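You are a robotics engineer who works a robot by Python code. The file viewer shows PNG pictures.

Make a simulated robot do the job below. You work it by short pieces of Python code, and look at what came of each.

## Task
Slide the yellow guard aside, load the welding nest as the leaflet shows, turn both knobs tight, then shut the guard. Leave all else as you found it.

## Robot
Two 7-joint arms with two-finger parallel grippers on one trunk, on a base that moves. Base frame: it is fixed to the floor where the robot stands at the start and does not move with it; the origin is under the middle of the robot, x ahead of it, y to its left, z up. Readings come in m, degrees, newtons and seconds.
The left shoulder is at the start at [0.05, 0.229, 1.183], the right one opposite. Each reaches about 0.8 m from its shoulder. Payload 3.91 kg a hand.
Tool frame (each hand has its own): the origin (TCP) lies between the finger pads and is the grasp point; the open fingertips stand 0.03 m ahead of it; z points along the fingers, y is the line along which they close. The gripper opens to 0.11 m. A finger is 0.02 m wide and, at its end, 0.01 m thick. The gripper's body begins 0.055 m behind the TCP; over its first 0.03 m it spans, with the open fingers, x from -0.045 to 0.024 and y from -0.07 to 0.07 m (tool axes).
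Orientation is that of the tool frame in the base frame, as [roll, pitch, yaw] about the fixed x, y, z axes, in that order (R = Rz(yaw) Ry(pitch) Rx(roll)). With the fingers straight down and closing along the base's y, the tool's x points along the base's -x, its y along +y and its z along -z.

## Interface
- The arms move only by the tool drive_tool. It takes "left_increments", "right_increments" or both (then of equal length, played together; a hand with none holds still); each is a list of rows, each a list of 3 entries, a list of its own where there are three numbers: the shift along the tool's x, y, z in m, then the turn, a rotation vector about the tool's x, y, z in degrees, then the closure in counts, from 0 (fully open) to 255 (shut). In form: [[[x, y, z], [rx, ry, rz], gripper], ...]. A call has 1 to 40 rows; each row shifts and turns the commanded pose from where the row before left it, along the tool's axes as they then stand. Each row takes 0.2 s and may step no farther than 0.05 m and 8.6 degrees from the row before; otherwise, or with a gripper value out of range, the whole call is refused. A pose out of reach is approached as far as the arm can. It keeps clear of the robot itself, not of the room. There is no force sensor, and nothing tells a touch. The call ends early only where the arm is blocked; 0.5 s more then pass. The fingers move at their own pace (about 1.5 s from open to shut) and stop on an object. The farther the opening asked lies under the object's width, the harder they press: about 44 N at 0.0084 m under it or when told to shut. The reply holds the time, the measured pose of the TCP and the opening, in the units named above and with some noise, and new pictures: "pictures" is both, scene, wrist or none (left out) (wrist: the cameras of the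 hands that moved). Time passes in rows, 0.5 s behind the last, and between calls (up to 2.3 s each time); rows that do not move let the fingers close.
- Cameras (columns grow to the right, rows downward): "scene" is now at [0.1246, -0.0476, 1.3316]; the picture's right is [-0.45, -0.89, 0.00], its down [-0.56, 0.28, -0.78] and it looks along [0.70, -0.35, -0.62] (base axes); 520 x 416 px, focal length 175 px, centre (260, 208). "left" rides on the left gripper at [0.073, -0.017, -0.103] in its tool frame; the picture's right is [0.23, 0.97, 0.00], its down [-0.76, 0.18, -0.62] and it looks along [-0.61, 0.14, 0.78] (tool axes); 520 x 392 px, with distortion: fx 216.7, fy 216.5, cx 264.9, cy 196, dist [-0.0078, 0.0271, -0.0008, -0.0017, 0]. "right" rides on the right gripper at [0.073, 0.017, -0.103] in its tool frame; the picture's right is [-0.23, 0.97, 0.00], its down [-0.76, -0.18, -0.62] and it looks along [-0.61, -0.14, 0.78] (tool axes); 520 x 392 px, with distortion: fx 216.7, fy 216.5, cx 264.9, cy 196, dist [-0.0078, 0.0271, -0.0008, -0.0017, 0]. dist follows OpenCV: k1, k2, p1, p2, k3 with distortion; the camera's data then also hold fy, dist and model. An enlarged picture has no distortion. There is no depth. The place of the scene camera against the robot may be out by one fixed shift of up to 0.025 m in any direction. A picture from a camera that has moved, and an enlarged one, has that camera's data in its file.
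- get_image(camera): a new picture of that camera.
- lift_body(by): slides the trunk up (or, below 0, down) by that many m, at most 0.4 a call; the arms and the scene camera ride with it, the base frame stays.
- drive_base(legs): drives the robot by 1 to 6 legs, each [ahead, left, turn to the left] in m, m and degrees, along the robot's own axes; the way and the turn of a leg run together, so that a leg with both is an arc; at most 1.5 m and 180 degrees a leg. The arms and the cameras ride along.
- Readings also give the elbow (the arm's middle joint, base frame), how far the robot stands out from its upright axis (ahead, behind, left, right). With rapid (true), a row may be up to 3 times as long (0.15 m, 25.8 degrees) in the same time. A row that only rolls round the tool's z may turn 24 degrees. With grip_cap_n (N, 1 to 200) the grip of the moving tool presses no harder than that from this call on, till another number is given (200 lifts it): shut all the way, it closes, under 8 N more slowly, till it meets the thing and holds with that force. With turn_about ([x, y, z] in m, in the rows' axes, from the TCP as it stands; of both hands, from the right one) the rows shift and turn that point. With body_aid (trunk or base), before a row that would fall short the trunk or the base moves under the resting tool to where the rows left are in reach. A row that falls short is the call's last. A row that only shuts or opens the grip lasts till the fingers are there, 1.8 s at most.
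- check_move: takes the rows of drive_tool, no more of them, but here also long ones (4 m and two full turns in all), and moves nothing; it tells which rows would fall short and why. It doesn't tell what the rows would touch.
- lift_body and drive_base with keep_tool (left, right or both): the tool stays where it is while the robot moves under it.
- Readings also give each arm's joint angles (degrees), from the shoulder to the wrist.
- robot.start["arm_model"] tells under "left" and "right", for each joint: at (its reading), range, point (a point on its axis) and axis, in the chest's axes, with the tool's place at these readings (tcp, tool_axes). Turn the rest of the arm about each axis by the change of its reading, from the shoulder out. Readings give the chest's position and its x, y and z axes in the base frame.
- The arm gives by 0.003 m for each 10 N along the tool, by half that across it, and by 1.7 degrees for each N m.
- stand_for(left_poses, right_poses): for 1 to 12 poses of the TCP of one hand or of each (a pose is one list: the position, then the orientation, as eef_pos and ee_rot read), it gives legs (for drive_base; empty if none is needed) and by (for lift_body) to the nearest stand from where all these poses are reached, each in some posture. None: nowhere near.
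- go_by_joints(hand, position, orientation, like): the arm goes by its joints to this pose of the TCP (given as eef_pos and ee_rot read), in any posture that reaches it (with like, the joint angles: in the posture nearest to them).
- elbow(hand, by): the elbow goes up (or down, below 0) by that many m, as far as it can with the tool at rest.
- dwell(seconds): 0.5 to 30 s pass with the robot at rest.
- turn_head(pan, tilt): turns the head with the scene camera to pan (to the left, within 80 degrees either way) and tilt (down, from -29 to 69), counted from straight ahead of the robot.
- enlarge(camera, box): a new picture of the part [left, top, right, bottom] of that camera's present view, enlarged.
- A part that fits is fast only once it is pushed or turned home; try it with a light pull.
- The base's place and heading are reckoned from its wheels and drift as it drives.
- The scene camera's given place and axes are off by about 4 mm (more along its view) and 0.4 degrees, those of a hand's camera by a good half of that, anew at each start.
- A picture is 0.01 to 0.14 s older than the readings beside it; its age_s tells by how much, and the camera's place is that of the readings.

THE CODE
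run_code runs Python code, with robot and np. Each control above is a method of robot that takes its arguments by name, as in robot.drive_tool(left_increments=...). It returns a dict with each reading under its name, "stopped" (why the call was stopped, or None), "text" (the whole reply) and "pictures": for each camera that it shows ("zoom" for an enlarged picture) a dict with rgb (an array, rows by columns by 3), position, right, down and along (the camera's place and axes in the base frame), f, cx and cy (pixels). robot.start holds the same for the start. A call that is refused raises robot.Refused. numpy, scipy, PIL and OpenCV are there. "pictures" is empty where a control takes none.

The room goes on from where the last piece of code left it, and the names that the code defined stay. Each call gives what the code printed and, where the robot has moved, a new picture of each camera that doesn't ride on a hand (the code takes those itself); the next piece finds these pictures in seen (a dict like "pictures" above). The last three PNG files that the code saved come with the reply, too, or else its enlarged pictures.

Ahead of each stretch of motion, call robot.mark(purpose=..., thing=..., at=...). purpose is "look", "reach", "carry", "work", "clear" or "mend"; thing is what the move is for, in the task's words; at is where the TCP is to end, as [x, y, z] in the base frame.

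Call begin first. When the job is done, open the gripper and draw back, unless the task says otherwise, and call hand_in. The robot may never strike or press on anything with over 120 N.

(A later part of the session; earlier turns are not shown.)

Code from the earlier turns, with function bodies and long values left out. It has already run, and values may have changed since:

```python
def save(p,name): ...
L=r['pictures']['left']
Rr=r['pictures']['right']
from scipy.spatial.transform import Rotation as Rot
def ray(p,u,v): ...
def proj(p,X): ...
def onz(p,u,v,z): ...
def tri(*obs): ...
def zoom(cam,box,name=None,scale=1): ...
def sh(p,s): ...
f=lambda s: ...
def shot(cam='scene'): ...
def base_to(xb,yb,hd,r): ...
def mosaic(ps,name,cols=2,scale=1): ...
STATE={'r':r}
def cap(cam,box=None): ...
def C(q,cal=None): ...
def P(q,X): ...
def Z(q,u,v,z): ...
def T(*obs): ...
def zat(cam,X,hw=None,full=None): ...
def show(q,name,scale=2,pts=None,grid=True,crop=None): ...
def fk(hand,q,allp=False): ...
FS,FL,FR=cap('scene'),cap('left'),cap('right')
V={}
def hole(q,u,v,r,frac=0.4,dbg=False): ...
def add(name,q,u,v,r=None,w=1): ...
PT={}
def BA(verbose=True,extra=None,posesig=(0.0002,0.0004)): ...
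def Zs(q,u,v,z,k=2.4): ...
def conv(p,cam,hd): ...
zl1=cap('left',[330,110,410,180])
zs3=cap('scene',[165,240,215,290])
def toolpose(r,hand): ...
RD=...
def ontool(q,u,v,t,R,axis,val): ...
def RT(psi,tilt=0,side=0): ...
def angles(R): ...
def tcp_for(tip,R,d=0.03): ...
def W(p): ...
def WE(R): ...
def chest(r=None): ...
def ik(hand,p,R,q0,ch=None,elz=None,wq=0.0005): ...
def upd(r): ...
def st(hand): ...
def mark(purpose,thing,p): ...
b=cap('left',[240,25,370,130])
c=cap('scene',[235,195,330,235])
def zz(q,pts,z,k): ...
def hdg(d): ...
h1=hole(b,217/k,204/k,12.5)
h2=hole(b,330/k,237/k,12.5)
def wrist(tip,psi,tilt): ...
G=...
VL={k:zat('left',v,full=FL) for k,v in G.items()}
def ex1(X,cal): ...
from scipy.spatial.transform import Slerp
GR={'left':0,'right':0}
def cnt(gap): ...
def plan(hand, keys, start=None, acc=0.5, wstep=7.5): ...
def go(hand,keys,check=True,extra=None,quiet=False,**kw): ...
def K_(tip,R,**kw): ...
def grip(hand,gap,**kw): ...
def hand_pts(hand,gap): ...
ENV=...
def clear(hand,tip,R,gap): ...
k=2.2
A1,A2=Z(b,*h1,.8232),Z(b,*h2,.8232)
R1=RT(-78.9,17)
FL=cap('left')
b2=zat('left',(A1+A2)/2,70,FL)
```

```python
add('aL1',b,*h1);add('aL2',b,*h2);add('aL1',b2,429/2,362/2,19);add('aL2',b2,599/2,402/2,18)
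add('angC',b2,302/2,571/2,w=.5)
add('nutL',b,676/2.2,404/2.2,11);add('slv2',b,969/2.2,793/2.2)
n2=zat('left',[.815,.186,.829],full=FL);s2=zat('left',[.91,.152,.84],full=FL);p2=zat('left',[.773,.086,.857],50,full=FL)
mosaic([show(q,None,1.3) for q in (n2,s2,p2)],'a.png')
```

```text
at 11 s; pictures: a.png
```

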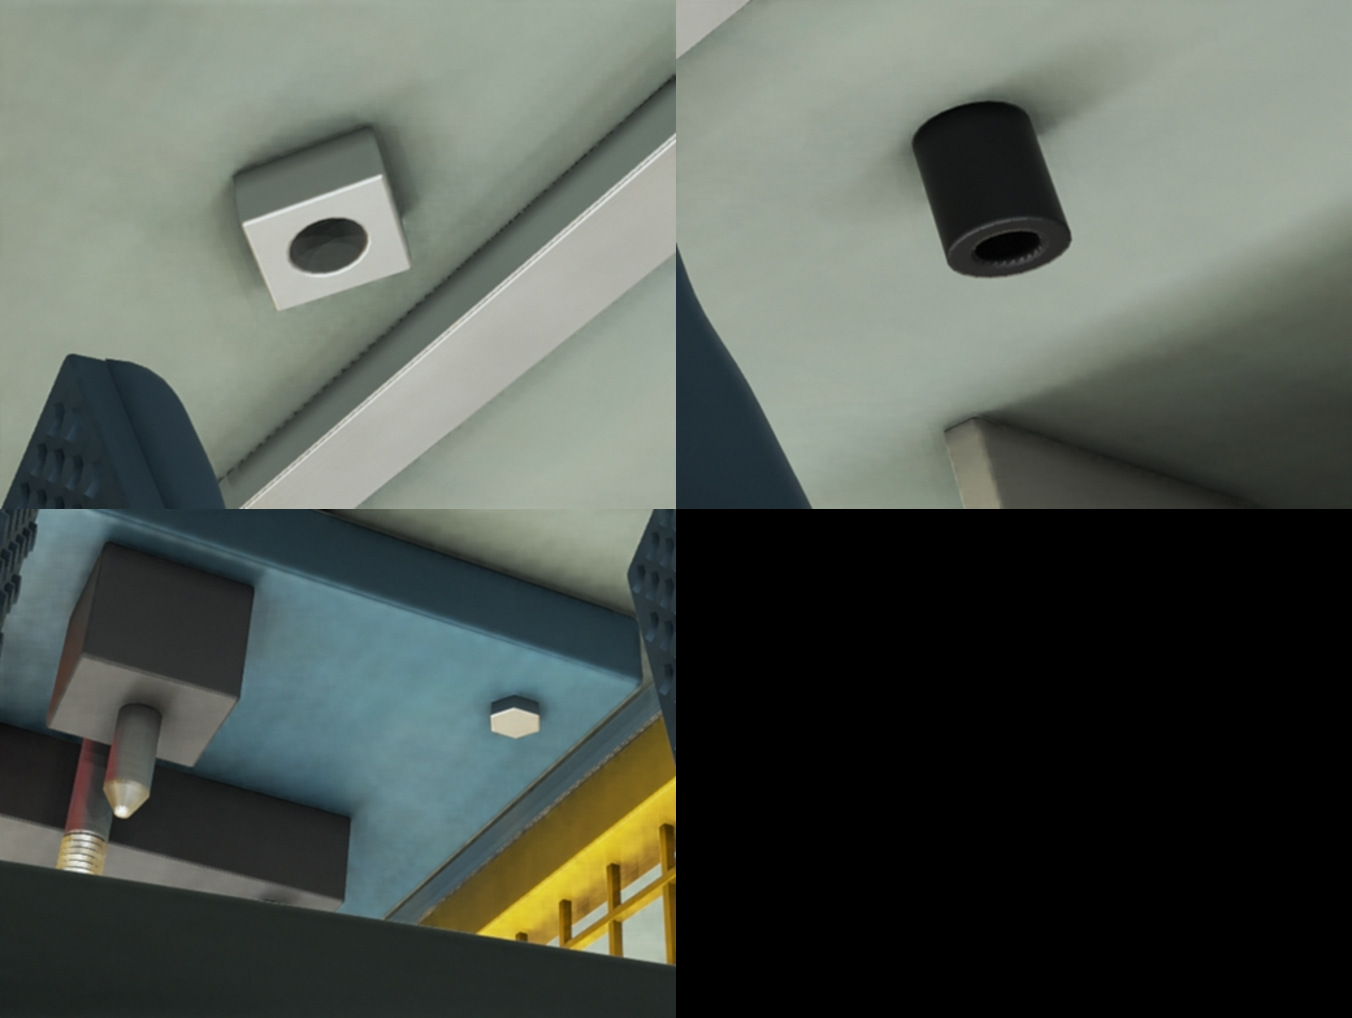

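```python
k=1.3
add('nutL',n2,329/k,245/k);add('slv2',s2,(1009.5-676)/k,247/k);add('heelL',p2,122/k,(811-509)/k);add('boltL',p2,515/k,(722.5-509)/k)
def ex1(X,cal):
    z=np.array([X['t%d'%i][2] for i in range(1,10)]+[X['h1'][2],X['h3'][2]])
    return np.concatenate([(z-z.mean())/.0003,[(X['sF1'][2]-X['sF2'][2])/.0002,(X['sF1'][2]-X['sB2'][2])/.0003,(X['h2'][2]-X['hatB'][2])/.0003,(X['brass1'][2]-X['brass2'][2])/.0003,(X['nutL'][2]-X['nutF'][2])/.0003,(X['aL1'][2]-X['aL2'][2])/.0002,(X['aL1'][2]-z.mean())/.0006]])
s=BA(extra=ex1)
for k,v in PT.items(): print(k,v)
t,R=toolpose(RD,'left')
print('finger corners',ontool(b2,168/2,572/2,t,R,1,-.0302),ontool(b2,853/2,719/2,t,R,1,.0302))
```

```text
left [-1.2413 -0.4777  1.9244  3.6639 -3.4811  0.8754]
right [-1.0927  1.3291 -1.9874  2.9326 -1.0387 -1.8707]
scene [-0.266   0.597   0.0213  1.938  -6.5543 -0.8683]
shift [ -8.2405   6.8659 -13.2546]
rms mm 0.2133816839508649 worst [('h1', 'right', np.float64(0.77)), ('h1', 'left', np.float64(0.54)), ('angC', 'left', np.float64(0.48)), ('angC', 'left', np.float64(0.44)), ('h1', 'scene', np.float64(0.42))]
h1 [ 0.7108 -0.4776  0.8214]
h2 [ 0.6699 -0.4845  0.8426]
h3 [ 0.6281 -0.4916  0.8215]
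nutF [ 0.5992 -0.045   0.827 ]
sF1 [ 0.6265 -0.3286  0.8299]
sF2 [ 0.6098 -0.3062  0.8299]
t1 [ 0.824  -0.3785  0.8214]
t2 [ 0.8238 -0.4659  0.8215]
t3 [ 0.8439 -0.4659  0.8215]
t4 [ 0.8752 -0.3816  0.8214]
t5 [ 0.8751 -0.4238  0.8214]
t6 [ 0.8751 -0.466   0.8215]
t7 [ 0.9222 -0.3877  0.8214]
t8 [ 0.9223 -0.4239  0.8214]
t9 [ 0.9223 -0.4601  0.8215]
angC [0.7209 0.1611 0.8433]
boltL [0.8072 0.0859 0.8375]
brass1 [ 1.1472 -0.1795  0.827 ]
brass2 [ 1.0325 -0.2412  0.827 ]
hatB [ 1.0455 -0.115   0.8425]
heelL [0.739  0.0855 0.8756]
knobL [0.6971 0.0553 0.8512]
sB2 [ 1.1215 -0.2397  0.83  ]
aL1 [0.7278 0.177  0.8214]
aL2 [0.7474 0.1808 0.8213]
nutL [0.8146 0.1855 0.827 ]
slv2 [0.908  0.1525 0.8392]
finger corners [ 0.0172 -0.0302  0.0135] [0.0093 0.0302 0.0297]
at 11 s; pictures: none, as the robot has not moved
```

```python
ZB=0.8195
R1=RT(-79,17);tip=np.array([.7401,.1661,.8245]);print(clear('left',tip,R1,.06))
r=go('left',[K_(tip+[0,.003,.02],R1,v=.02),K_(tip,R1,v=.012)])
r=grip('left',0,grip_cap_n=20)
FL=cap('left');b3=zat('left',tip+[0,.008,0],70,FL);show(b3,'a.png',1.5,pts=[PT['aL1'],PT['aL2']])
```

```text
{'guard': 0.017}
5 rows
left tip [0.7408 0.166  0.8229] psi,tilt,side [-79.3  17.2   0. ] gap 0.0604 q [66.9, 63.5, -88.1, 101.2, 88.5, -60.9, -44.8] elbow [0.494 0.396 1.122] stopped None
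left tip [0.7407 0.1661 0.8229] psi,tilt,side [-79.3  17.2   0. ] gap 0.0396 q [66.8, 63.5, -88.1, 101.2, 88.5, -60.9, -44.8] elbow [0.494 0.396 1.122] stopped None
at 14 s; pictures: scene, a.png
```

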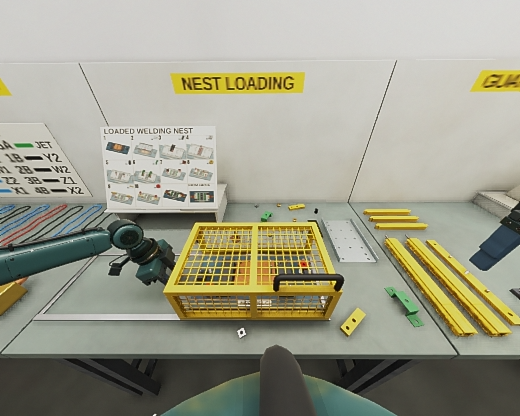

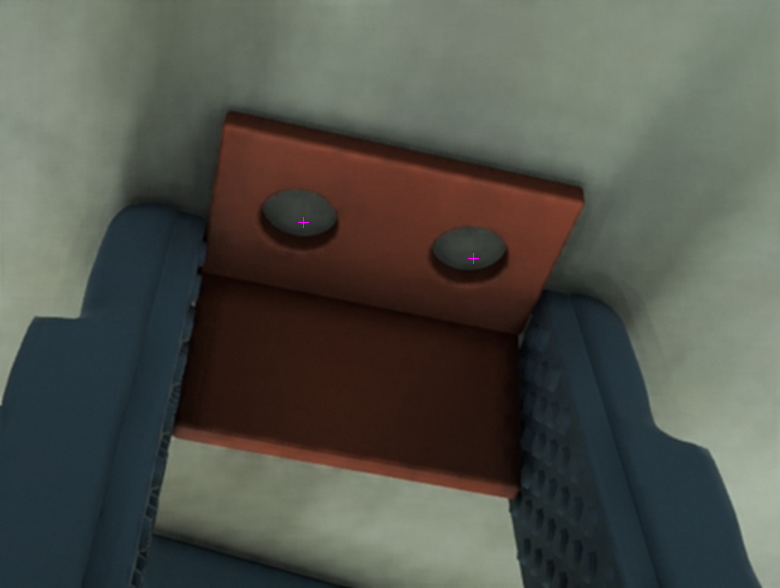

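```python
t,R=toolpose(RD,'left');tipg=t+R[:,2]*.03;Rg=R.copy()
mark('carry','red angle',tcp_for([.945,-.06,.8235],RT(-90,17)))
r=go('left',[K_(tipg+[0,.006,.04],R1,v=.025),K_([.75,.17,1.0],R1)])
legs=base_to(0.36,-0.08,0,RD);print(legs)
r=upd(robot.drive_base(legs=legs));print(r['text']);st('left');STATE['stand']=2
FL=cap('left');show(FL,'a.png',2)
FS=cap('scene');show(FS,'b.png',2.4,pts=list(PT.values()))
```

```text
7 rows
left tip [0.7501 0.1685 1.0005] psi,tilt,side [-79.3  17.2   0. ] gap 0.0395 q [84.9, 66.0, -78.3, 105.3, 101.0, -84.2, -40.2] elbow [0.494 0.404 1.174] stopped None
[[0.0569671634674081, 0.01733994108203072, 0.1999999999999993]]
clock: 17.6
left_eef_pos: [0.8244, -0.072, 1.0294]
left_ee_rot: [-179.8, 16.8, 82.7]
left_finger_gap: 0.0395
left_joint angles: [85.0, 65.9, -78.4, 105.4, 100.8, -84.4, -39.4]
left_elbow: [0.6574, 0.2207, 1.1742]
right_eef_pos: [0.4727, -0.6463, 1.1247]
right_ee_rot: [180.0, 0.0, 161.5]
right_finger_gap: 0.1101
right_joint angles: [46.1, 88.0, -16.6, 125.2, -73.1, 114.6, -140.0]
right_elbow: [0.214, -0.7297, 1.1818]
trunk travel left (down, up): [-0.402, 0.101]
robot x, y, heading: [0.3113, -0.1929, -18.3]
stands out: [0.503, 0.295, 0.569, 0.602]
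chest position: [0.313, -0.1918, 1.1828]
chest axes: [[0.9485, -0.3169, 0.0004], [0.3169, 0.9485, 0.0001], [-0.0004, 0.0001, 1.0]]
head pan, tilt: [0.0, 35.9]
left tip [0.8052 0.189  1.0007] psi,tilt,side [-78.5  16.8  -0.2] gap 0.0395 q [85.0, 65.9, -78.4, 105.4, 100.8, -84.4, -39.4] elbow [0.551 0.421 1.174] stopped None
at 18 s; pictures: scene, a.png, b.png
```

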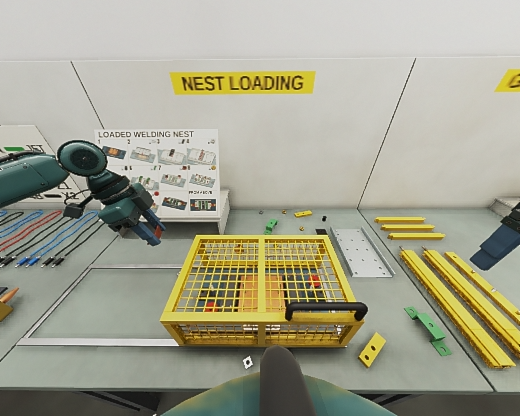

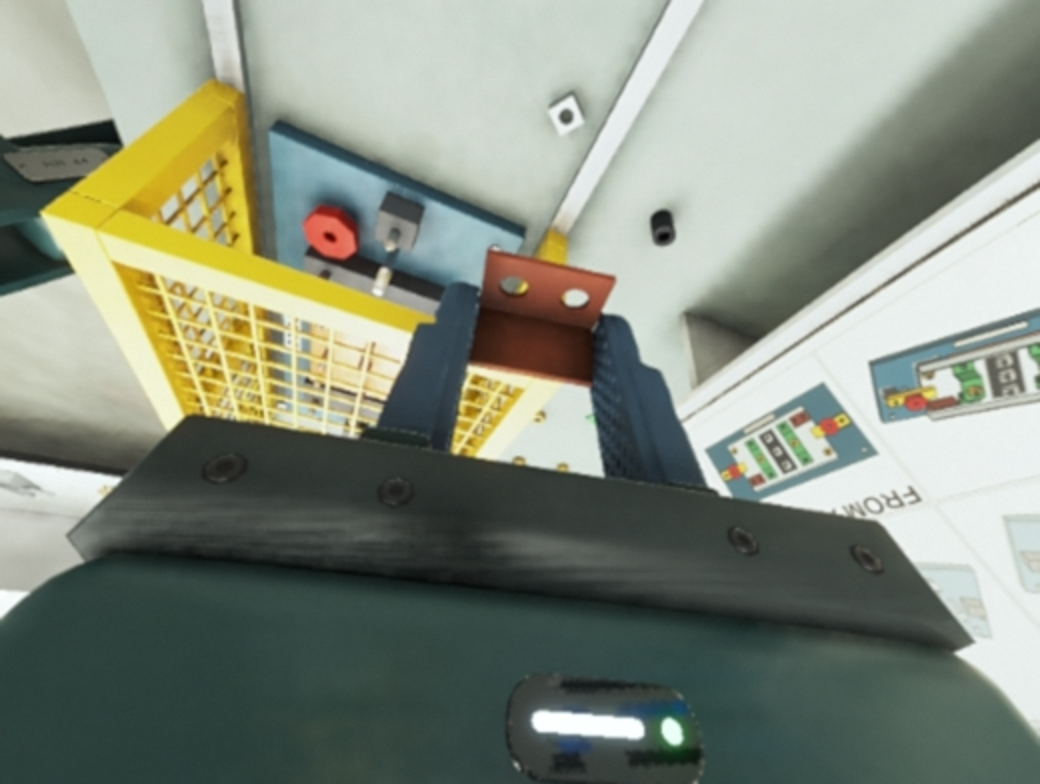

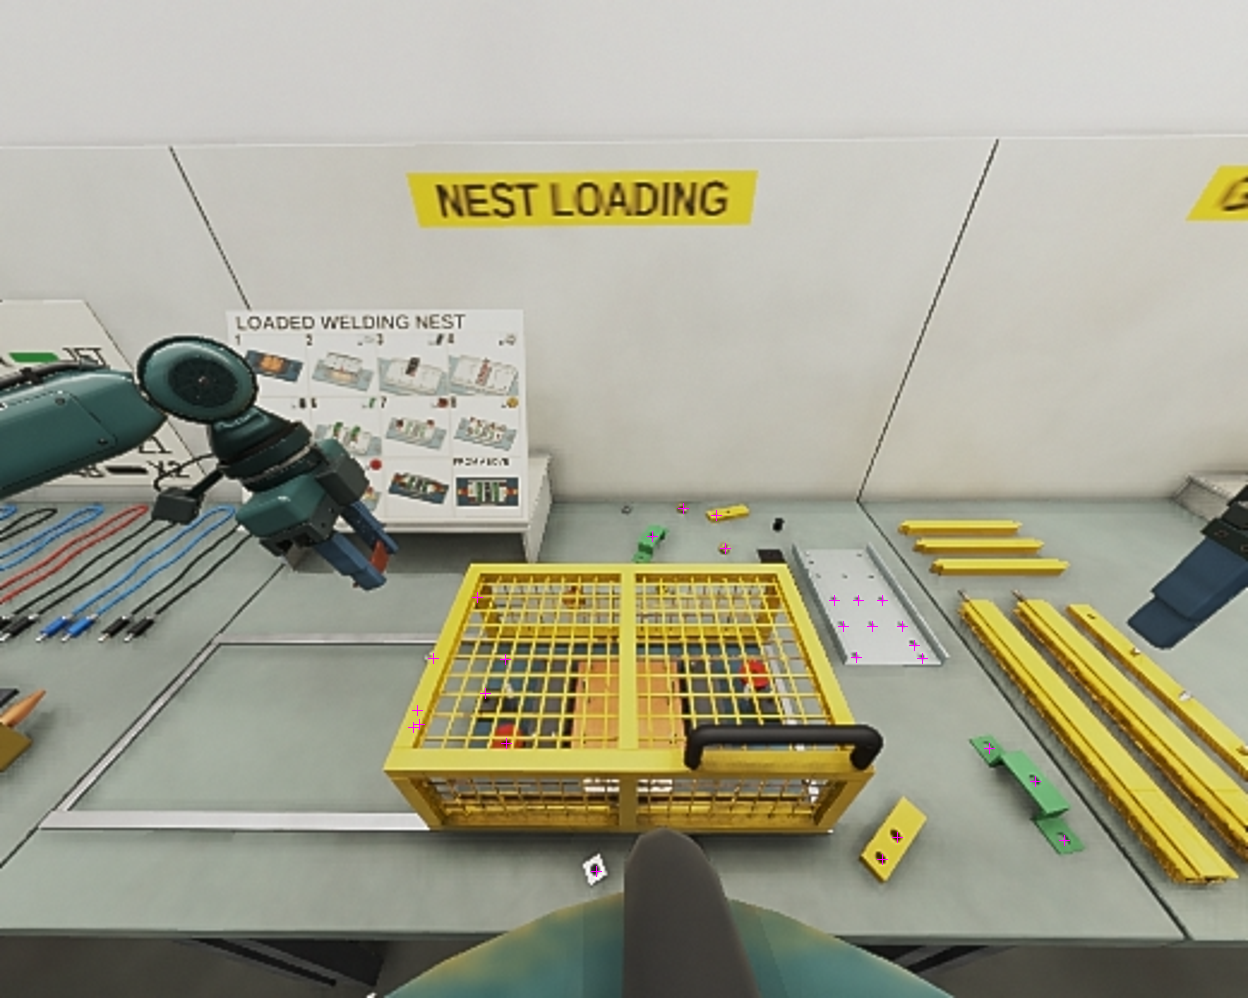

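```python
R2=RT(-90,17.2);tp=np.array([.945,-.062,.8229]);print(clear('left',tp,R2,.06))
r=go('left',[K_([.94,-.055,.995],R2,blend=.04),K_(tp+[0,0,.018],R2)])
FL=cap('left');show(FL,'a.png',2)
```

```text
{'guard': 0.031}
12 rows
left tip [ 0.9449 -0.0617  0.8416] psi,tilt,side [-89.9  17.3  -0.1] gap 0.0395 q [73.8, 9.1, -84.2, 49.0, 90.0, -71.2, -53.6] elbow [0.705 0.178 1.099] stopped None
at 21 s; pictures: scene, a.png
```

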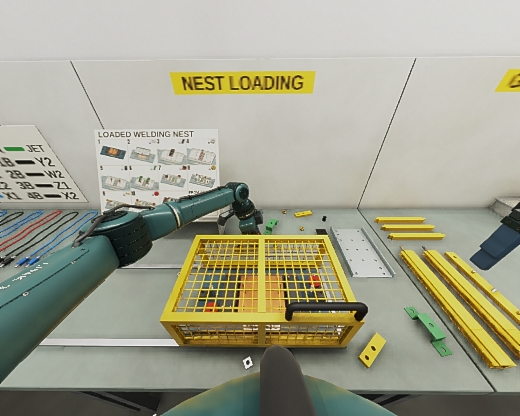

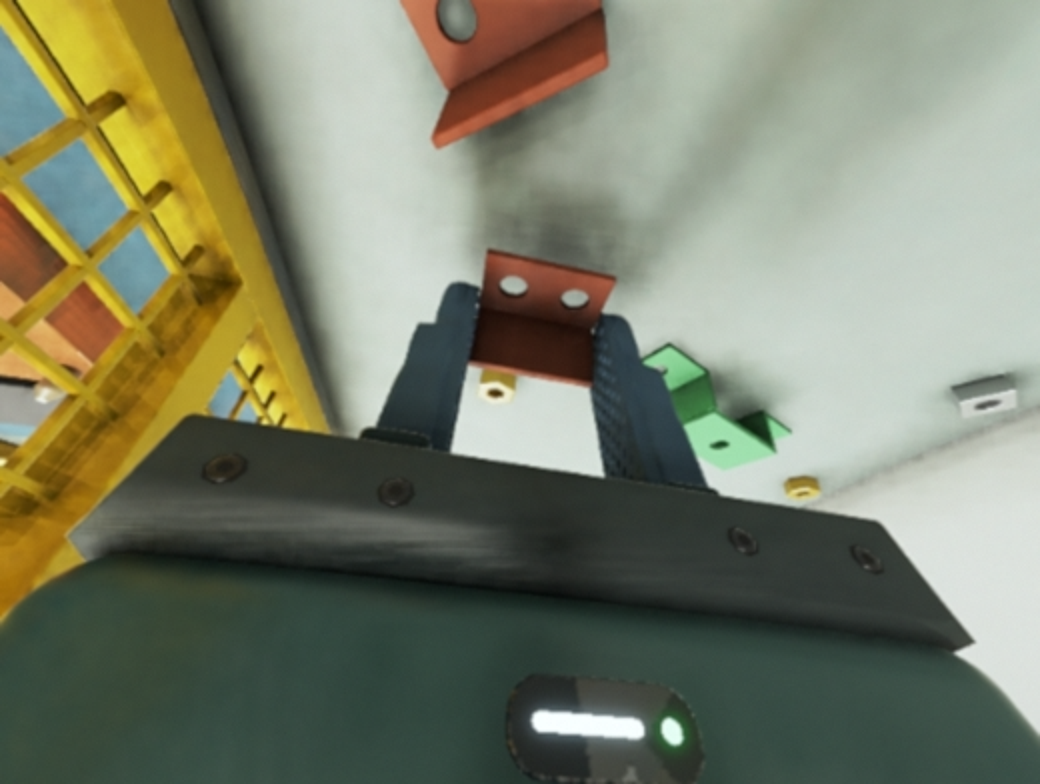

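```python
for tl in (12,15,18): print(tl,clear('left',[.8146,.1855,.8235],RT(-36,tl),.024))
r=go('left',[K_(tp+[0,0,.0002],R2,v=.008)])
r=grip('left',.05)
aT=zat('left',tp+[0,.008,0],70);show(aT,'b.png',1.5)
R3=RT(-36,16);hv=np.array([.811,.192,.865])
mark('reach','square nut',tcp_for(hv,R3))
r=go('left',[K_(tp+[0,0,.04],R2,v=.025,gap=.05),K_([.935,-.05,.995],R2,gap=.05),K_([.81,.205,1.01],R3,gap=.024,blend=.03),K_(hv,R3,v=.035)])
FL=cap('left');show(FL,'a.png',2)
n3=zat('left',PT['nutL'],full=FL);show(n3,'c.png',2,pts=[PT['nutL']])
```

```text
12 {'guard': 0.004}
15 {'guard': 0.007}
18 {'guard': 0.009}
3 rows
left tip [ 0.9451 -0.0618  0.8229] psi,tilt,side [-89.9  17.3  -0.1] gap 0.0395 q [72.8, 8.2, -86.0, 46.8, 91.0, -69.1, -55.1] elbow [0.702 0.175 1.093] stopped None
left tip [ 0.9452 -0.0617  0.8228] psi,tilt,side [-90.   17.1  -0.2] gap 0.0503 q [72.9, 8.1, -86.1, 46.8, 90.8, -69.3, -54.9] elbow [0.705 0.17  1.092] stopped None
18 rows
left tip [0.8086 0.1915 0.8635] psi,tilt,side [-36.3  16.2   0.2] gap 0.0242 q [73.4, 66.5, -90.2, 111.5, 74.6, -62.1, 10.9] elbow [0.542 0.427 1.137] stopped None
at 27 s; pictures: scene, b.png, a.png, c.png
```

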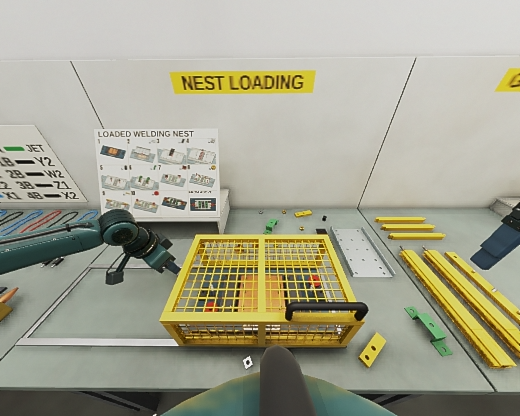

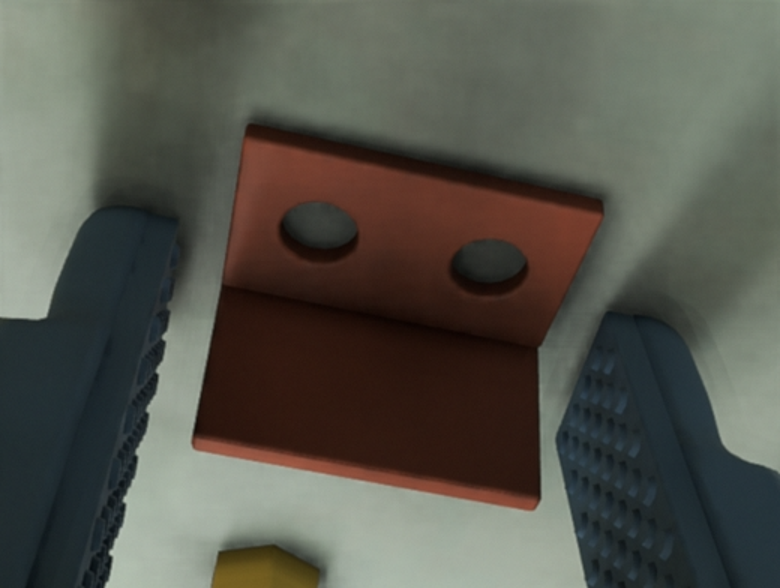

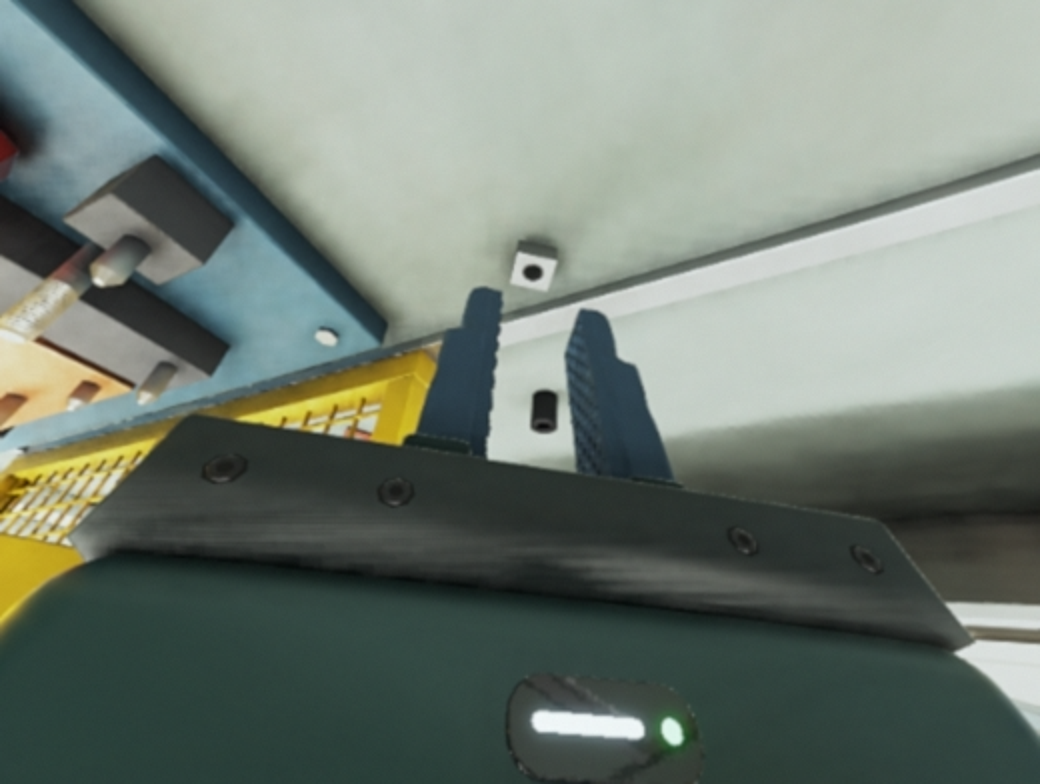

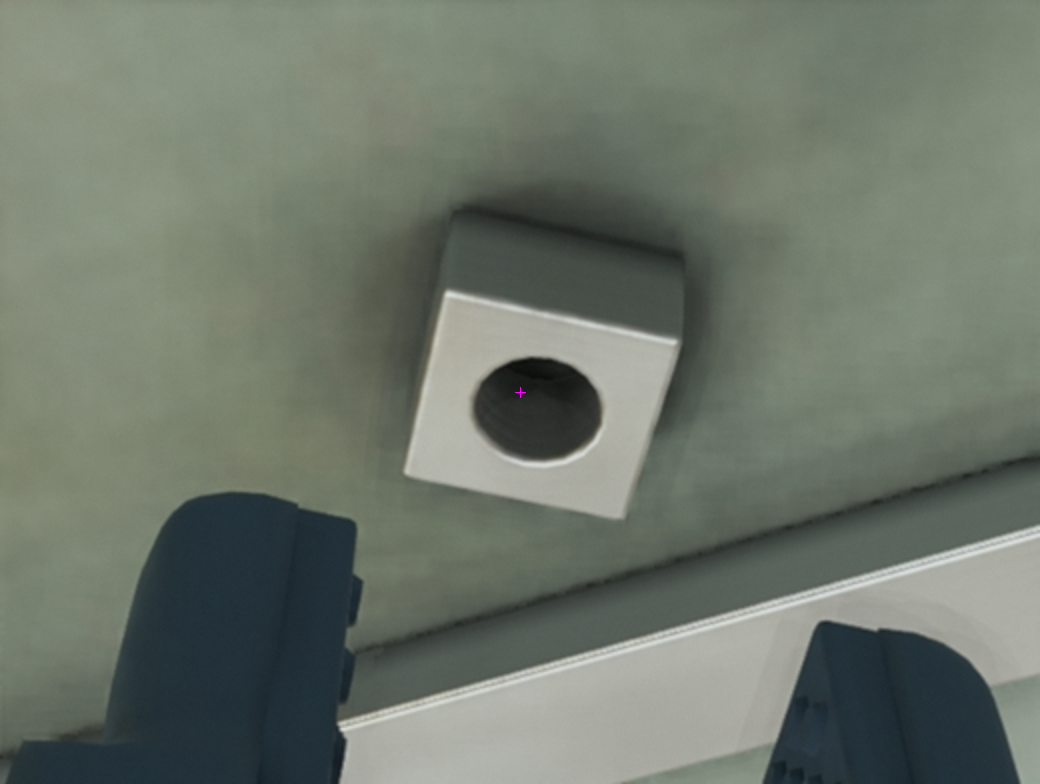

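```python
def quad(q,pts,z,k):
    N=zz(q,pts,z,k);h=[hdg(N[i]-N[i-1]) for i in range(4)];l=[round(float(np.linalg.norm(N[i]-N[i-1])),4) for i in range(4)]
    print('centre',N.mean(0),'hd',np.round(h,1),'len',l);return N
N=quad(n3,[(445,290),(680,340),(624,520),(404,473)],.827,2);c_=Z(n3,538/2,410/2,.827);print(c_)
print('rail',zz(n3,[(380,648),(1030,458)],ZB,2))
print('angle set',zz(aT,[(319,232),(489,268)],.8214,1.5))
R3=RT(-36,16);fw=np.array([np.cos(np.radians(-36)),np.sin(np.radians(-36)),0])
tp=np.array([c_[0],c_[1],ZB+.0036])+fw*.0003
print(clear('left',tp,R3,.024))
r=go('left',[K_(tp+[0,0,.015],R3,v=.02),K_(tp,R3,v=.008)])
n4=zat('left',c_,50);show(n4,'a.png',1.5,pts=[c_])
```

```text
centre [0.8164 0.1861 0.827 ] hd [ 144.3   54.5  -35.3 -126.2] len [0.0156, 0.0157, 0.0158, 0.0158]
[0.8164 0.186  0.827 ]
rail [[0.8387 0.1623 0.8195]
 [0.8384 0.2146 0.8195]]
angle set [[ 0.9353 -0.0484  0.8214]
 [ 0.9555 -0.0483  0.8214]]
{'guard': 0.008}
4 rows
left tip [0.8169 0.1867 0.8271] psi,tilt,side [-35.7  16.    0. ] gap 0.0242 q [69.4, 62.7, -91.4, 106.8, 71.5, -58.3, 11.7] elbow [0.555 0.418 1.124] stopped None
at 28 s; pictures: scene, a.png
```

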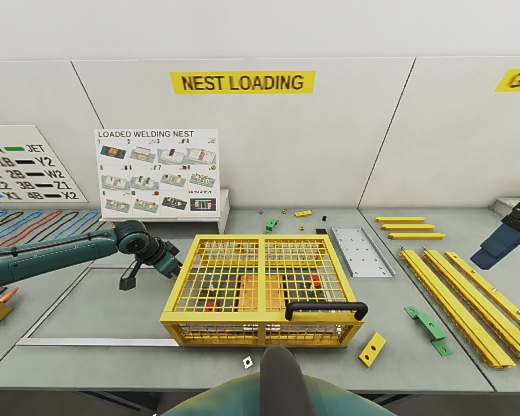

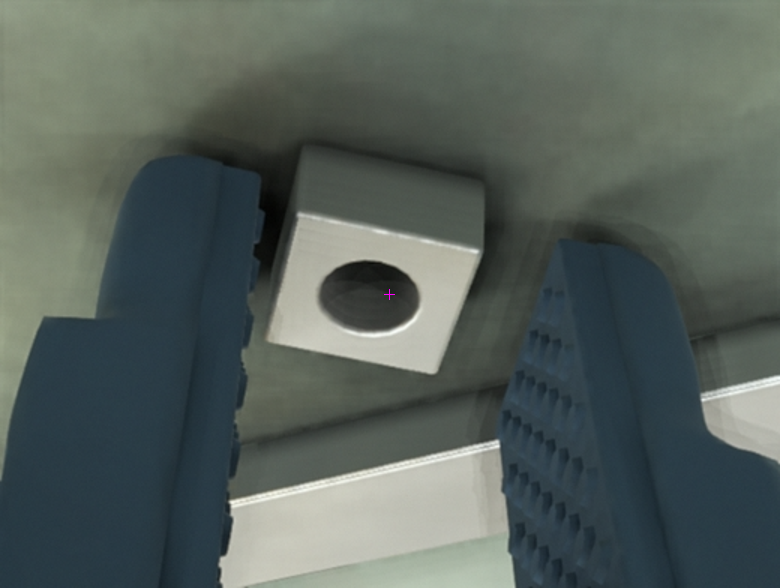

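```python
print(r['text'])
r=upd(robot.dwell(seconds=0.5));st('left')
a=cap('scene',[110,205,215,300]);show(a,'a.png',2)
FL=cap('left');show(FL,'b.png',2)
n4=zat('left',c_,50);show(n4,'c.png',1.5,pts=[c_])
```

```text
clock: 28.0
left_eef_pos: [0.8287, -0.0798, 0.8559]
left_ee_rot: [180.0, 16.0, 125.5]
left_finger_gap: 0.0242
left_joint angles: [69.4, 62.7, -91.4, 106.8, 71.5, -58.3, 11.7]
left_elbow: [0.6598, 0.2165, 1.1242]
right_eef_pos: [0.4716, -0.6469, 1.1246]
right_ee_rot: [180.0, 0.0, 161.5]
right_finger_gap: 0.1101
right_joint angles: [46.2, 87.6, -16.3, 125.1, -73.1, 115.1, -139.9]
right_elbow: [0.2127, -0.7254, 1.1805]
left joints allow a turn about the tool's z of: [180.0, -160.0]
trunk travel left (down, up): [-0.402, 0.101]
robot x, y, heading: [0.3116, -0.1928, -18.3]
stands out: [0.493, 0.295, 0.558, 0.602]
chest position: [0.313, -0.1927, 1.1819]
chest axes: [[0.9485, -0.3168, 0.0005], [0.3168, 0.9485, 0.0001], [-0.0005, 0.0, 1.0]]
head pan, tilt: [0.0, 35.9]
left tip [0.8169 0.1867 0.827 ] psi,tilt,side [-35.7  16.1   0.2] gap 0.0242 q [69.4, 62.8, -91.4, 106.8, 71.4, -58.3, 11.7] elbow [0.555 0.418 1.124] stopped None
at 29 s; pictures: scene, a.png, b.png, c.png
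```

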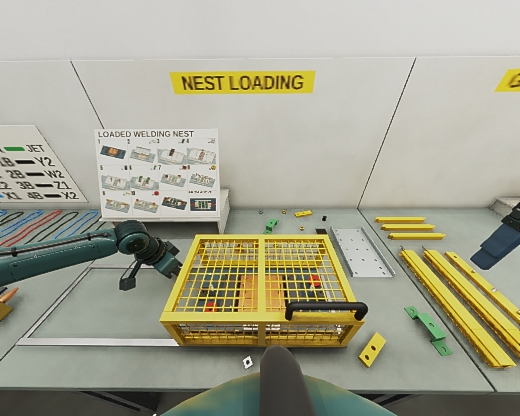

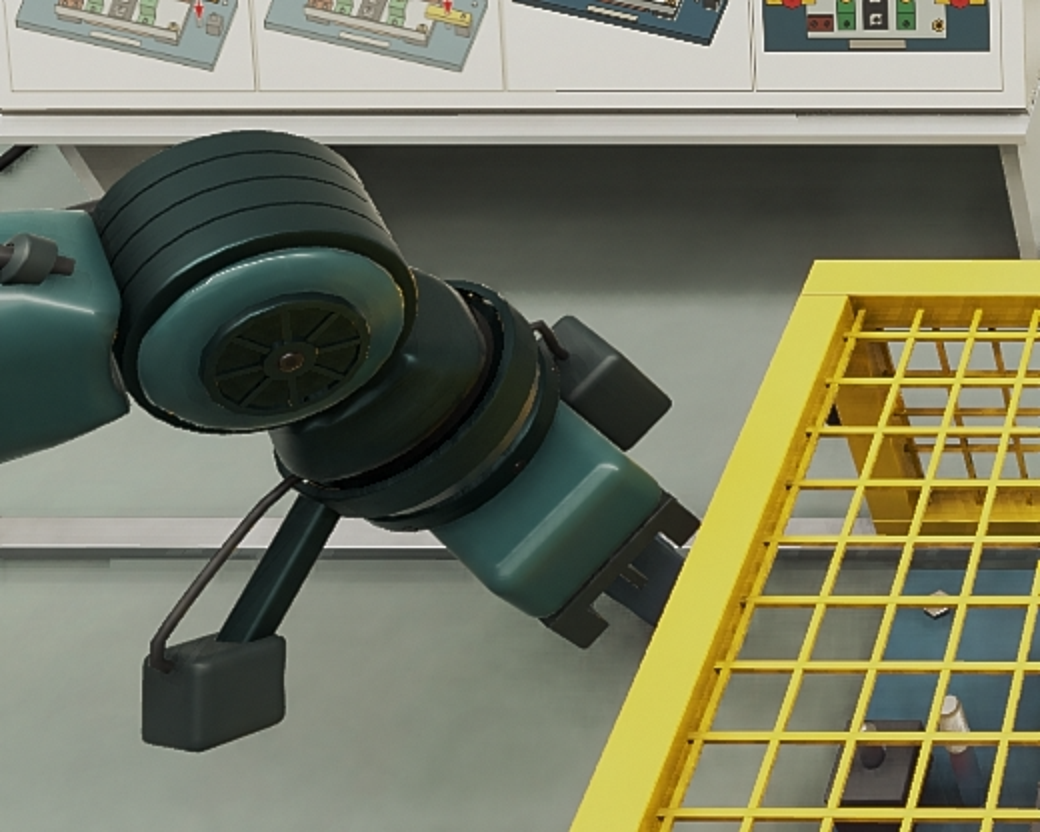

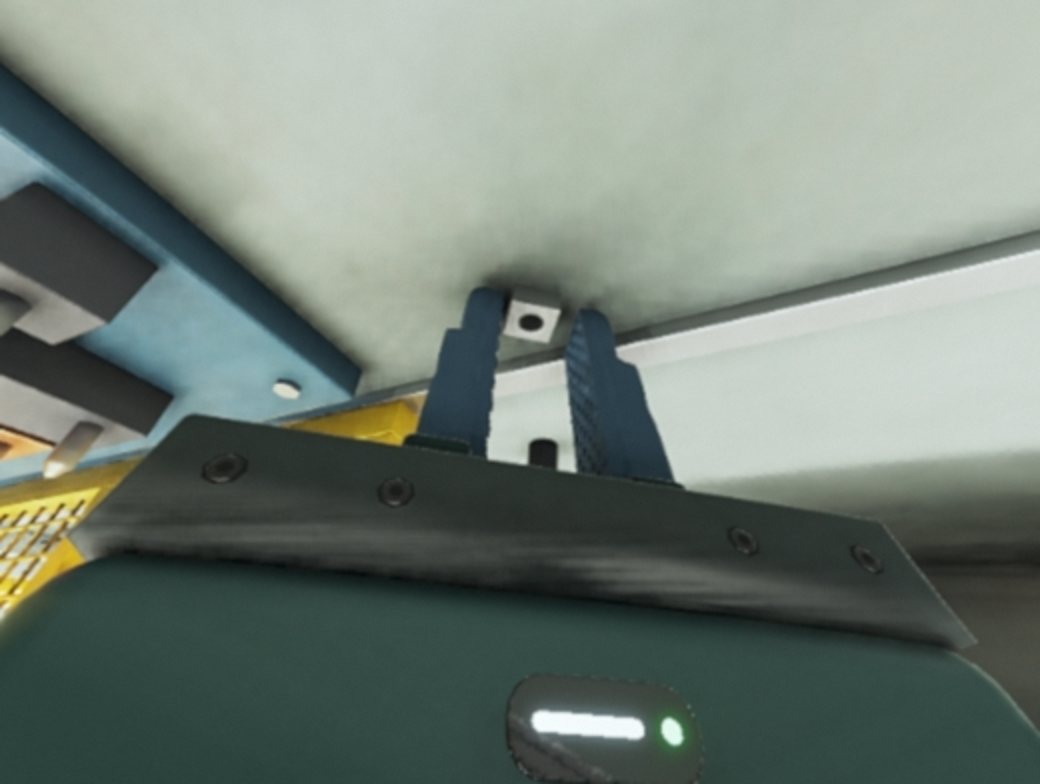

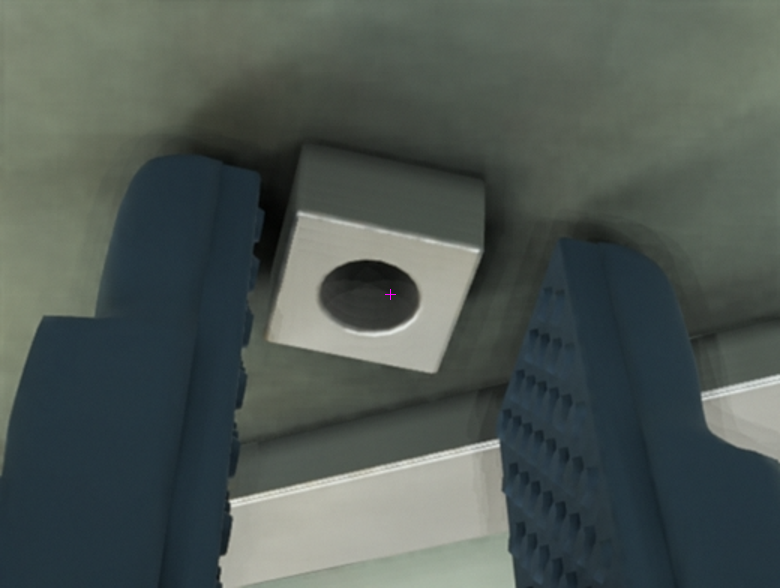

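```python
MNT={}
for hand in('left','right'):
    q=cap(hand);t,R=toolpose(RD,hand);MNT[hand]=(R.T@(q['t0']-t),R.T@q['R0']);print(hand,MNT[hand])
c2=Z(n4,370/1.5,296/1.5,.827);print('nut now',c2,'before',c_)
print('bolt',Z(FL,286/2,390/2,.8375),PT['boltL'])
bz=zat('left',PT['boltL']);show(bz,'a.png',1.5,pts=[PT['boltL']])
print('rail',zz(n4,[(245,443),(500,381),(778,313)],ZB,1.5))
t,R=toolpose(RD,'left');print(ontool(n4,370/1.5,296/1.5,t,R,2,.03))
print(n3['t0'],n3['t0']-(n3['R0']@MNT['left'][1].T)@MNT['left'][0]+(n3['R0']@MNT['left'][1].T)[:,2]*.03, n3['age_s'])
```

```text
left (array([ 0.0715, -0.0177, -0.1017]), array([[ 0.2266, -0.7611, -0.6078],
       [ 0.974 ,  0.1777,  0.1406],
       [ 0.001 , -0.6239,  0.7815]]))
right (array([ 0.0723,  0.0162, -0.103 ]), array([[-0.2273, -0.7608, -0.6078],
       [ 0.9738, -0.177 , -0.1427],
       [ 0.001 , -0.6243,  0.7812]]))
nut now [0.8161 0.1843 0.827 ] before [0.8164 0.186  0.827 ]
bolt [0.8082 0.0834 0.8375] [0.8072 0.0859 0.8375]
rail [[0.8382 0.1602 0.8195]
 [0.838  0.1885 0.8195]
 [0.8377 0.2158 0.8195]]
[-0.0006 -0.0024  0.03  ]
[0.7137 0.2407 0.9703] [0.8097 0.1933 0.864 ] 0.024
at 29 s; pictures: a.png
```

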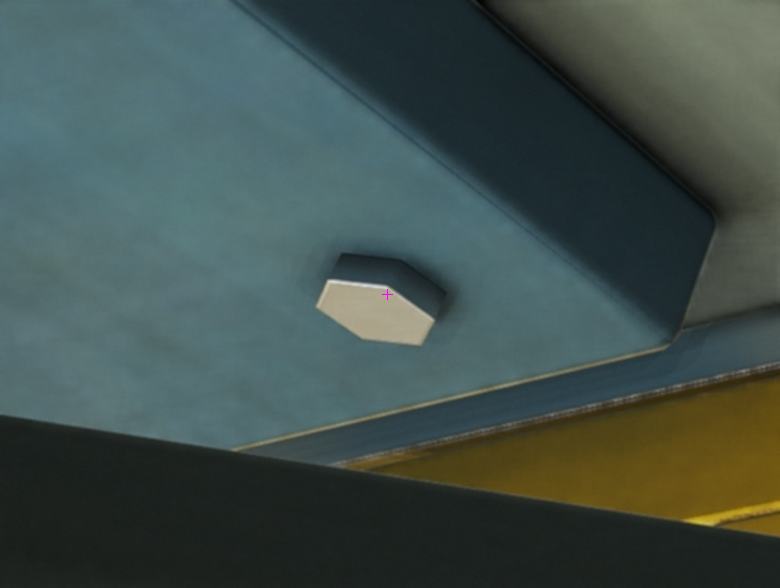

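```python
for n,q in [('V s',V['nutF','s']),('zs3',zs3),('c',c),('FS stand2',FS),('now',cap('scene'))]:
    print(n,q['t0'],Rot.from_matrix(q['R0']).as_euler('ZYX',degrees=True))
def nominal(hand):
    s_=-1 if hand=='left' else 1
    p=np.array([0.073,0.017*s_,-0.103]);return p
L0=conv(L,'left',0);R0_=conv(Rr,'right',0)
for hand,q in(('left',L0),('right',R0_)):
    t,R=toolpose(robot.start,hand);print(hand,R.T@(q['t0']-t),R.T@q['R0'])
q=cap('right');print(q['t0'])
print(seen['scene']['position'],RD['chest position'])
```

```text
V s [ 0.4398 -0.0999  1.3363] [ -89.9454    0.0123 -125.9226]
zs3 [ 0.4398 -0.0999  1.3363] [ -89.9454    0.0123 -125.9226]
c [ 0.4395 -0.0999  1.3368] [ -89.9535   -0.0039 -125.8802]
FS stand2 [ 0.4962 -0.0812  1.3356] [ -89.7103    0.005  -125.8771]
now [ 0.4963 -0.0813  1.3344] [ -89.7124    0.0108 -125.8733]
left [ 0.073  -0.0171 -0.103 ] [[ 0.2288 -0.7608 -0.6074]
 [ 0.9735  0.1792  0.1422]
 [ 0.0006 -0.6238  0.7816]]
right [ 0.0736  0.0173 -0.1035] [[-0.2271 -0.7607 -0.6081]
 [ 0.9739 -0.1762 -0.1432]
 [ 0.0018 -0.6247  0.7809]]
[ 0.5825 -0.4447  1.2275]
[ 0.4436 -0.2369  1.3344] [0.313, -0.1927, 1.1818]
at 29 s; pictures: none, as the robot has not moved
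```

```python
def fullof(q):
    o=dict(FL if q['cam']=='left' else FR); o.update(R0=q['R0'],t0=q['t0']);return o
Fh=fullof(n3)
print('hover: bolt',Z(Fh,326.5/2,337/2,.8375),'nut',Z(Fh,533/2,272.5/2,.827),'slv',Z(Fh,544/2,424/2,.8392),'heel',Z(Fh,98/2,280/2,.8756))
print('now: bolt',Z(bz,378/1.5,312/1.5,.8375),'nut',Z(FL,531.5/2,322.5/2,.827))
for q in (n3,n4,b2,b3,b,aT):
    Rt=q['R0']@(toolpose(robot.start,'left')[1].T@L0['R0']).T;tt=q['t0']-Rt@nominal('left');print(tt+Rt[:,2]*.03,angles(Rt))
```

```text
hover: bolt [0.8086 0.0863 0.8375] nut [0.8163 0.1862 0.827 ] slv [0.9082 0.154  0.8392] heel [0.7399 0.0852 0.8756]
now: bolt [0.809  0.0829 0.8375] nut [0.8161 0.1846 0.827 ]
[0.8107 0.1914 0.8632] [-36.3587  16.2711   0.3351]
[0.8179 0.1849 0.8261] [-35.8318  16.1099   0.2187]
[0.7379 0.1822 0.8796] [-78.946   17.183   -0.2067]
[0.7396 0.1656 0.8219] [-79.4141  17.2035  -0.032 ]
[0.7387 0.1992 1.0604] [-78.4695  14.8198   0.233 ]
[ 0.9453 -0.0616  0.8223] [-90.128   17.0507  -0.0211]
at 29 s; pictures: none, as the robot has not moved
```

```python
print('rail top z',[Z(n4,500/1.5,441/1.5,z) for z in (.824,.826,.828)])
RN={'left':toolpose(robot.start,'left')[1].T@L0['R0'],'right':toolpose(robot.start,'right')[1].T@R0_['R0']}
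def camtool(q):
    Rt=q['R0']@RN[q['cam']].T;return q['t0']-Rt@nominal(q['cam']),Rt
def stc(hand):
    t,R=camtool(cap(hand));print('   by camera',t+R[:,2]*.03,angles(R).round(2))
r=upd(robot.drive_tool(left_increments=[[[0.0005,-0.0023,0],[0,0,0],GR['left']]]));st('left');stc('left')
n5=zat('left',c_,50);show(n5,'a.png',1.5,pts=[c_])
print(Z(n5,*hole(n5,260,196,32),.827))
```

```text
rail top z [array([0.8416, 0.1873, 0.824 ]), array([0.8394, 0.1881, 0.826 ]), array([0.8372, 0.1889, 0.828 ])]
left tip [0.8169 0.1865 0.8269] psi,tilt,side [-35.7  16.1   0.4] gap 0.0248 q [69.4, 62.7, -91.4, 107.0, 71.0, -58.4, 12.1] elbow [0.555 0.418 1.124] stopped None
   by camera [0.8178 0.1864 0.8259] [-35.7   16.     0.38]
[0.8159 0.1861 0.827 ]
at 29 s; pictures: scene, a.png
```

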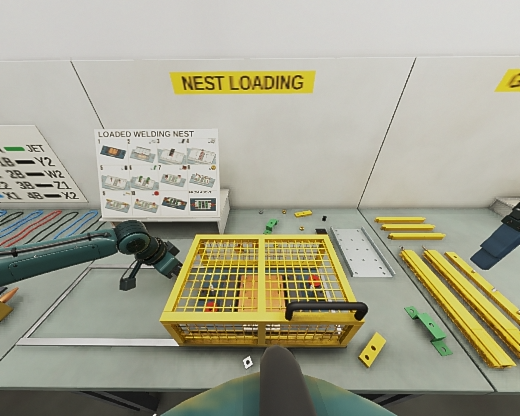

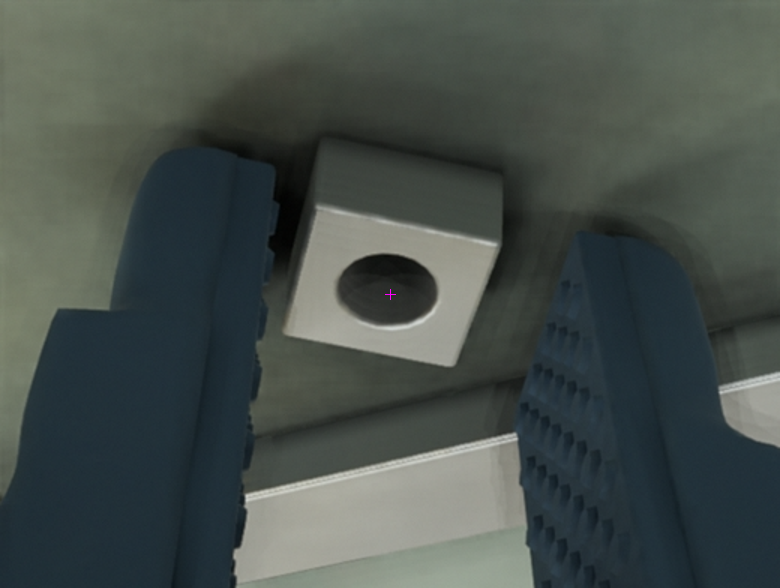

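```python
def hand_pts(hand,gap):
    def box(x0,x1,y0,y1,z0,z1,s=0.005):
        g=np.meshgrid(*[np.linspace(a_,b_,max(2,int((b_-a_)/s)+1)) for a_,b_ in((x0,x1),(y0,y1),(z0,z1))]);return np.stack([x.ravel() for x in g],1)
    h=gap/2;sy=-1 if hand=='left' else 1
    Pn=[box(-.026,.026,-.056,.056,-.105,-.055),box(-.047,-.024,-.028,.028,-.115,-.065),box(-.012,.012,-h-.016,h+.016,-.07,-.05)]
    for s_ in(1,-1):
        Pn+=[box(-.0105,.0105,h,h+.013,.004,.03,.004)*[1,s_,1],box(-.0105,.0105,h,h+.016,-.055,.004)*[1,s_,1]]
    Pn+=[box(.061,.105,-.002,.04,-.135,-.092)*[1,sy,1]]
    a_=np.linspace(0,2*np.pi,24)
    Pn+=[np.array([[rr*np.cos(x),rr*np.sin(x),z] for x in a_ for z,rr in((-.11,.037),(-.13,.037),(-.15,.042),(-.17,.055),(-.19,.055))])]
    return np.concatenate(Pn)
ENV['railB']=[(.838,.856),(-.27,.5),(.8,.828)];ENV['railF']=[(.625,.643),(-.27,.5),(.8,.828)]
LOG=[]
def upd(r):
    for k,v in r.items():
        if k not in('pictures','text'): RD[k]=v
    ca=np.array(RD['chest axes'])[0]; STATE['hd']=np.degrees(np.arctan2(ca[1],ca[0]))
    LOG.append((RD['clock'],toolpose(RD,'left')[0],camtool(cap('left'))[0],toolpose(RD,'right')[0],camtool(cap('right'))[0],cap('scene')['t0'],chest()[0]))
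    return r
CMD={}
def go(hand,keys,check=True,extra=None,quiet=False,frm='meas',**kw):
    start=CMD[hand] if frm=='cmd' else toolpose(RD,hand)
    rows,pp,RR=plan(hand,keys,start=start)
    if extra: rows+=extra
    if check:
        c_=robot.check_move(**{hand+'_increments':rows[:40]})
        if 'every row is in reach' not in c_['text']:
            print('NOT MOVED:',c_['text']);return None
    for i in range(0,len(rows),40):
        r=upd(robot.drive_tool(**{hand+'_increments':rows[i:i+40]},**kw)); GR[hand]=rows[i:i+40][-1][2]
        if r['stopped']: break
    CMD[hand]=(pp[-1],RR[-1].as_matrix())
    if not quiet: print(len(rows),'rows; aim',pp[-1]+CMD[hand][1][:,2]*.03);st(hand);stc(hand)
    return r
CMD['left']=(tcp_for(tp,R3)+R3@np.array([.0005,-.0023,0]),R3)
R4=RT(-36,9);tp=np.array([.8155,.1853,.8218])-fw*.002
print(clear('left',tp,R4,.021))
mark('mend','square nut',tcp_for(tp,R4))
r=go('left',[K_([.8155,.186,.833],R3,v=.006,blend=.002),K_(tp+[0,0,.011],R4,gap=.0205,blend=.002),K_(tp,R4,v=.005)],frm='cmd')
n5=zat('left',c_,50);show(n5,'a.png',1.5,pts=[c_])
```

```text
{'guard': 0.013, 'railB': 0.002}
7 rows; aim [0.8139 0.1865 0.8218]
left tip [0.8171 0.1865 0.8223] psi,tilt,side [-35.9   9.2  -0.1] gap 0.0205 q [71.0, 58.5, -91.6, 103.1, 74.3, -66.1, 10.8] elbow [0.576 0.402 1.121] stopped None
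   by camera [0.817  0.1868 0.823 ] [-36.07   9.11  -0.08]
at 31 s; pictures: scene, a.png
```

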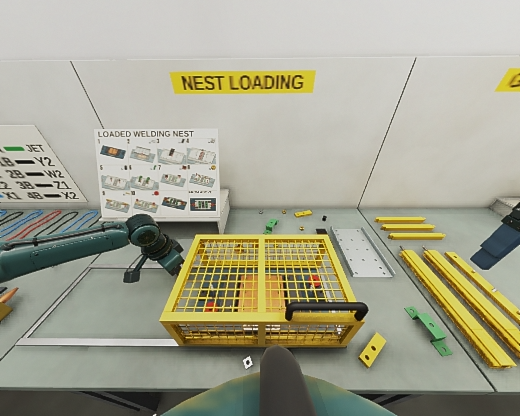

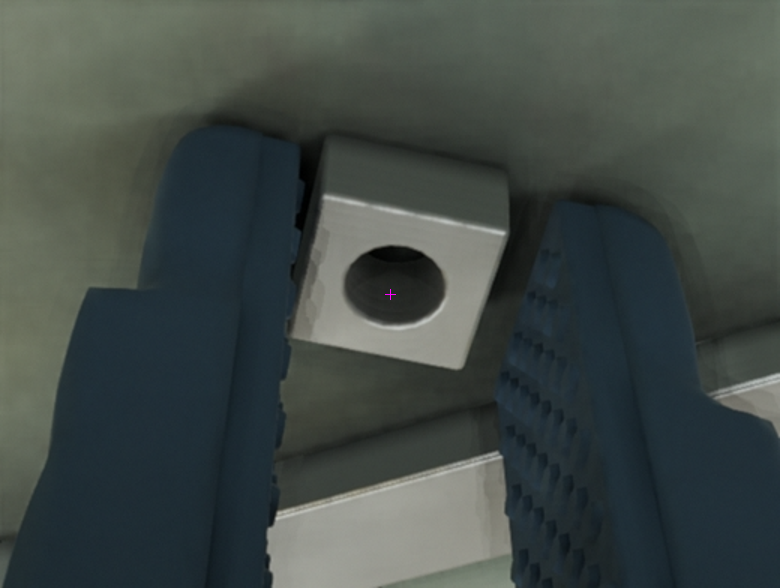

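```python
def intool(q,u,v,n,d):
    # point on the plane n.x=d (tool frame), from a hand picture; free of pose noise
    t,R=camtool(q);o,dd=ray(C(q),u,v);o=R.T@(o-t);dd=R.T@dd;return o+dd*(d-n@o)/(n@dd)
CMD['left']=(CMD['left'][0]+[.0028,0,.0006],CMD['left'][1])
mark('reach','square nut',CMD['left'][0])
r=grip('left',0,grip_cap_n=20);stc('left')
n6=zat('left',c_,50)
park=np.array([.80,.20,1.07])
mark('carry','square nut',tcp_for(park,R4))
t,R=CMD['left'];tp=t+R[:,2]*.03
r=go('left',[K_(tp+[-.002,.002,.03],R4,v=.015),K_(park,R4)],frm='cmd')
tt,Rt=camtool(cap('left'))
n7=zat('left',tt+Rt[:,2]*.026,50);mosaic([n6,n7],'a.png',2,1.3)
for l in LOG: print(np.round(np.concatenate([[l[0]],l[3],l[4],l[5],l[6]]),4))
```

```text
left tip [0.8171 0.1865 0.8223] psi,tilt,side [-36.    9.2  -0.1] gap 0.0155 q [71.0, 58.5, -91.6, 103.1, 74.2, -66.1, 10.8] elbow [0.576 0.402 1.121] stopped None
   by camera [0.817  0.1868 0.823 ] [-36.09   9.12  -0.07]
9 rows; aim [0.8  0.2  1.07]
left tip [0.8005 0.2022 1.0701] psi,tilt,side [-35.9   8.8  -0.3] gap 0.0155 q [95.3, 63.5, -76.8, 108.8, 96.9, -97.4, 10.2] elbow [0.559 0.419 1.201] stopped None
   by camera [0.7996 0.2028 1.0706] [-35.98   8.72  -0.2 ]
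[30.6     0.6553 -0.4604  1.1245  0.656  -0.4611  1.1245  0.4968 -0.0811  1.3343  0.3589 -0.0815  1.1818]
[31.4     0.6553 -0.4604  1.1245  0.656  -0.4611  1.1245  0.4968 -0.0811  1.3343  0.3589 -0.0815  1.1818]
[33.6     0.6554 -0.4603  1.1245  0.6548 -0.4592  1.1243  0.497  -0.0812  1.3358  0.3592 -0.0813  1.1818]
at 34 s; pictures: scene, a.png
```

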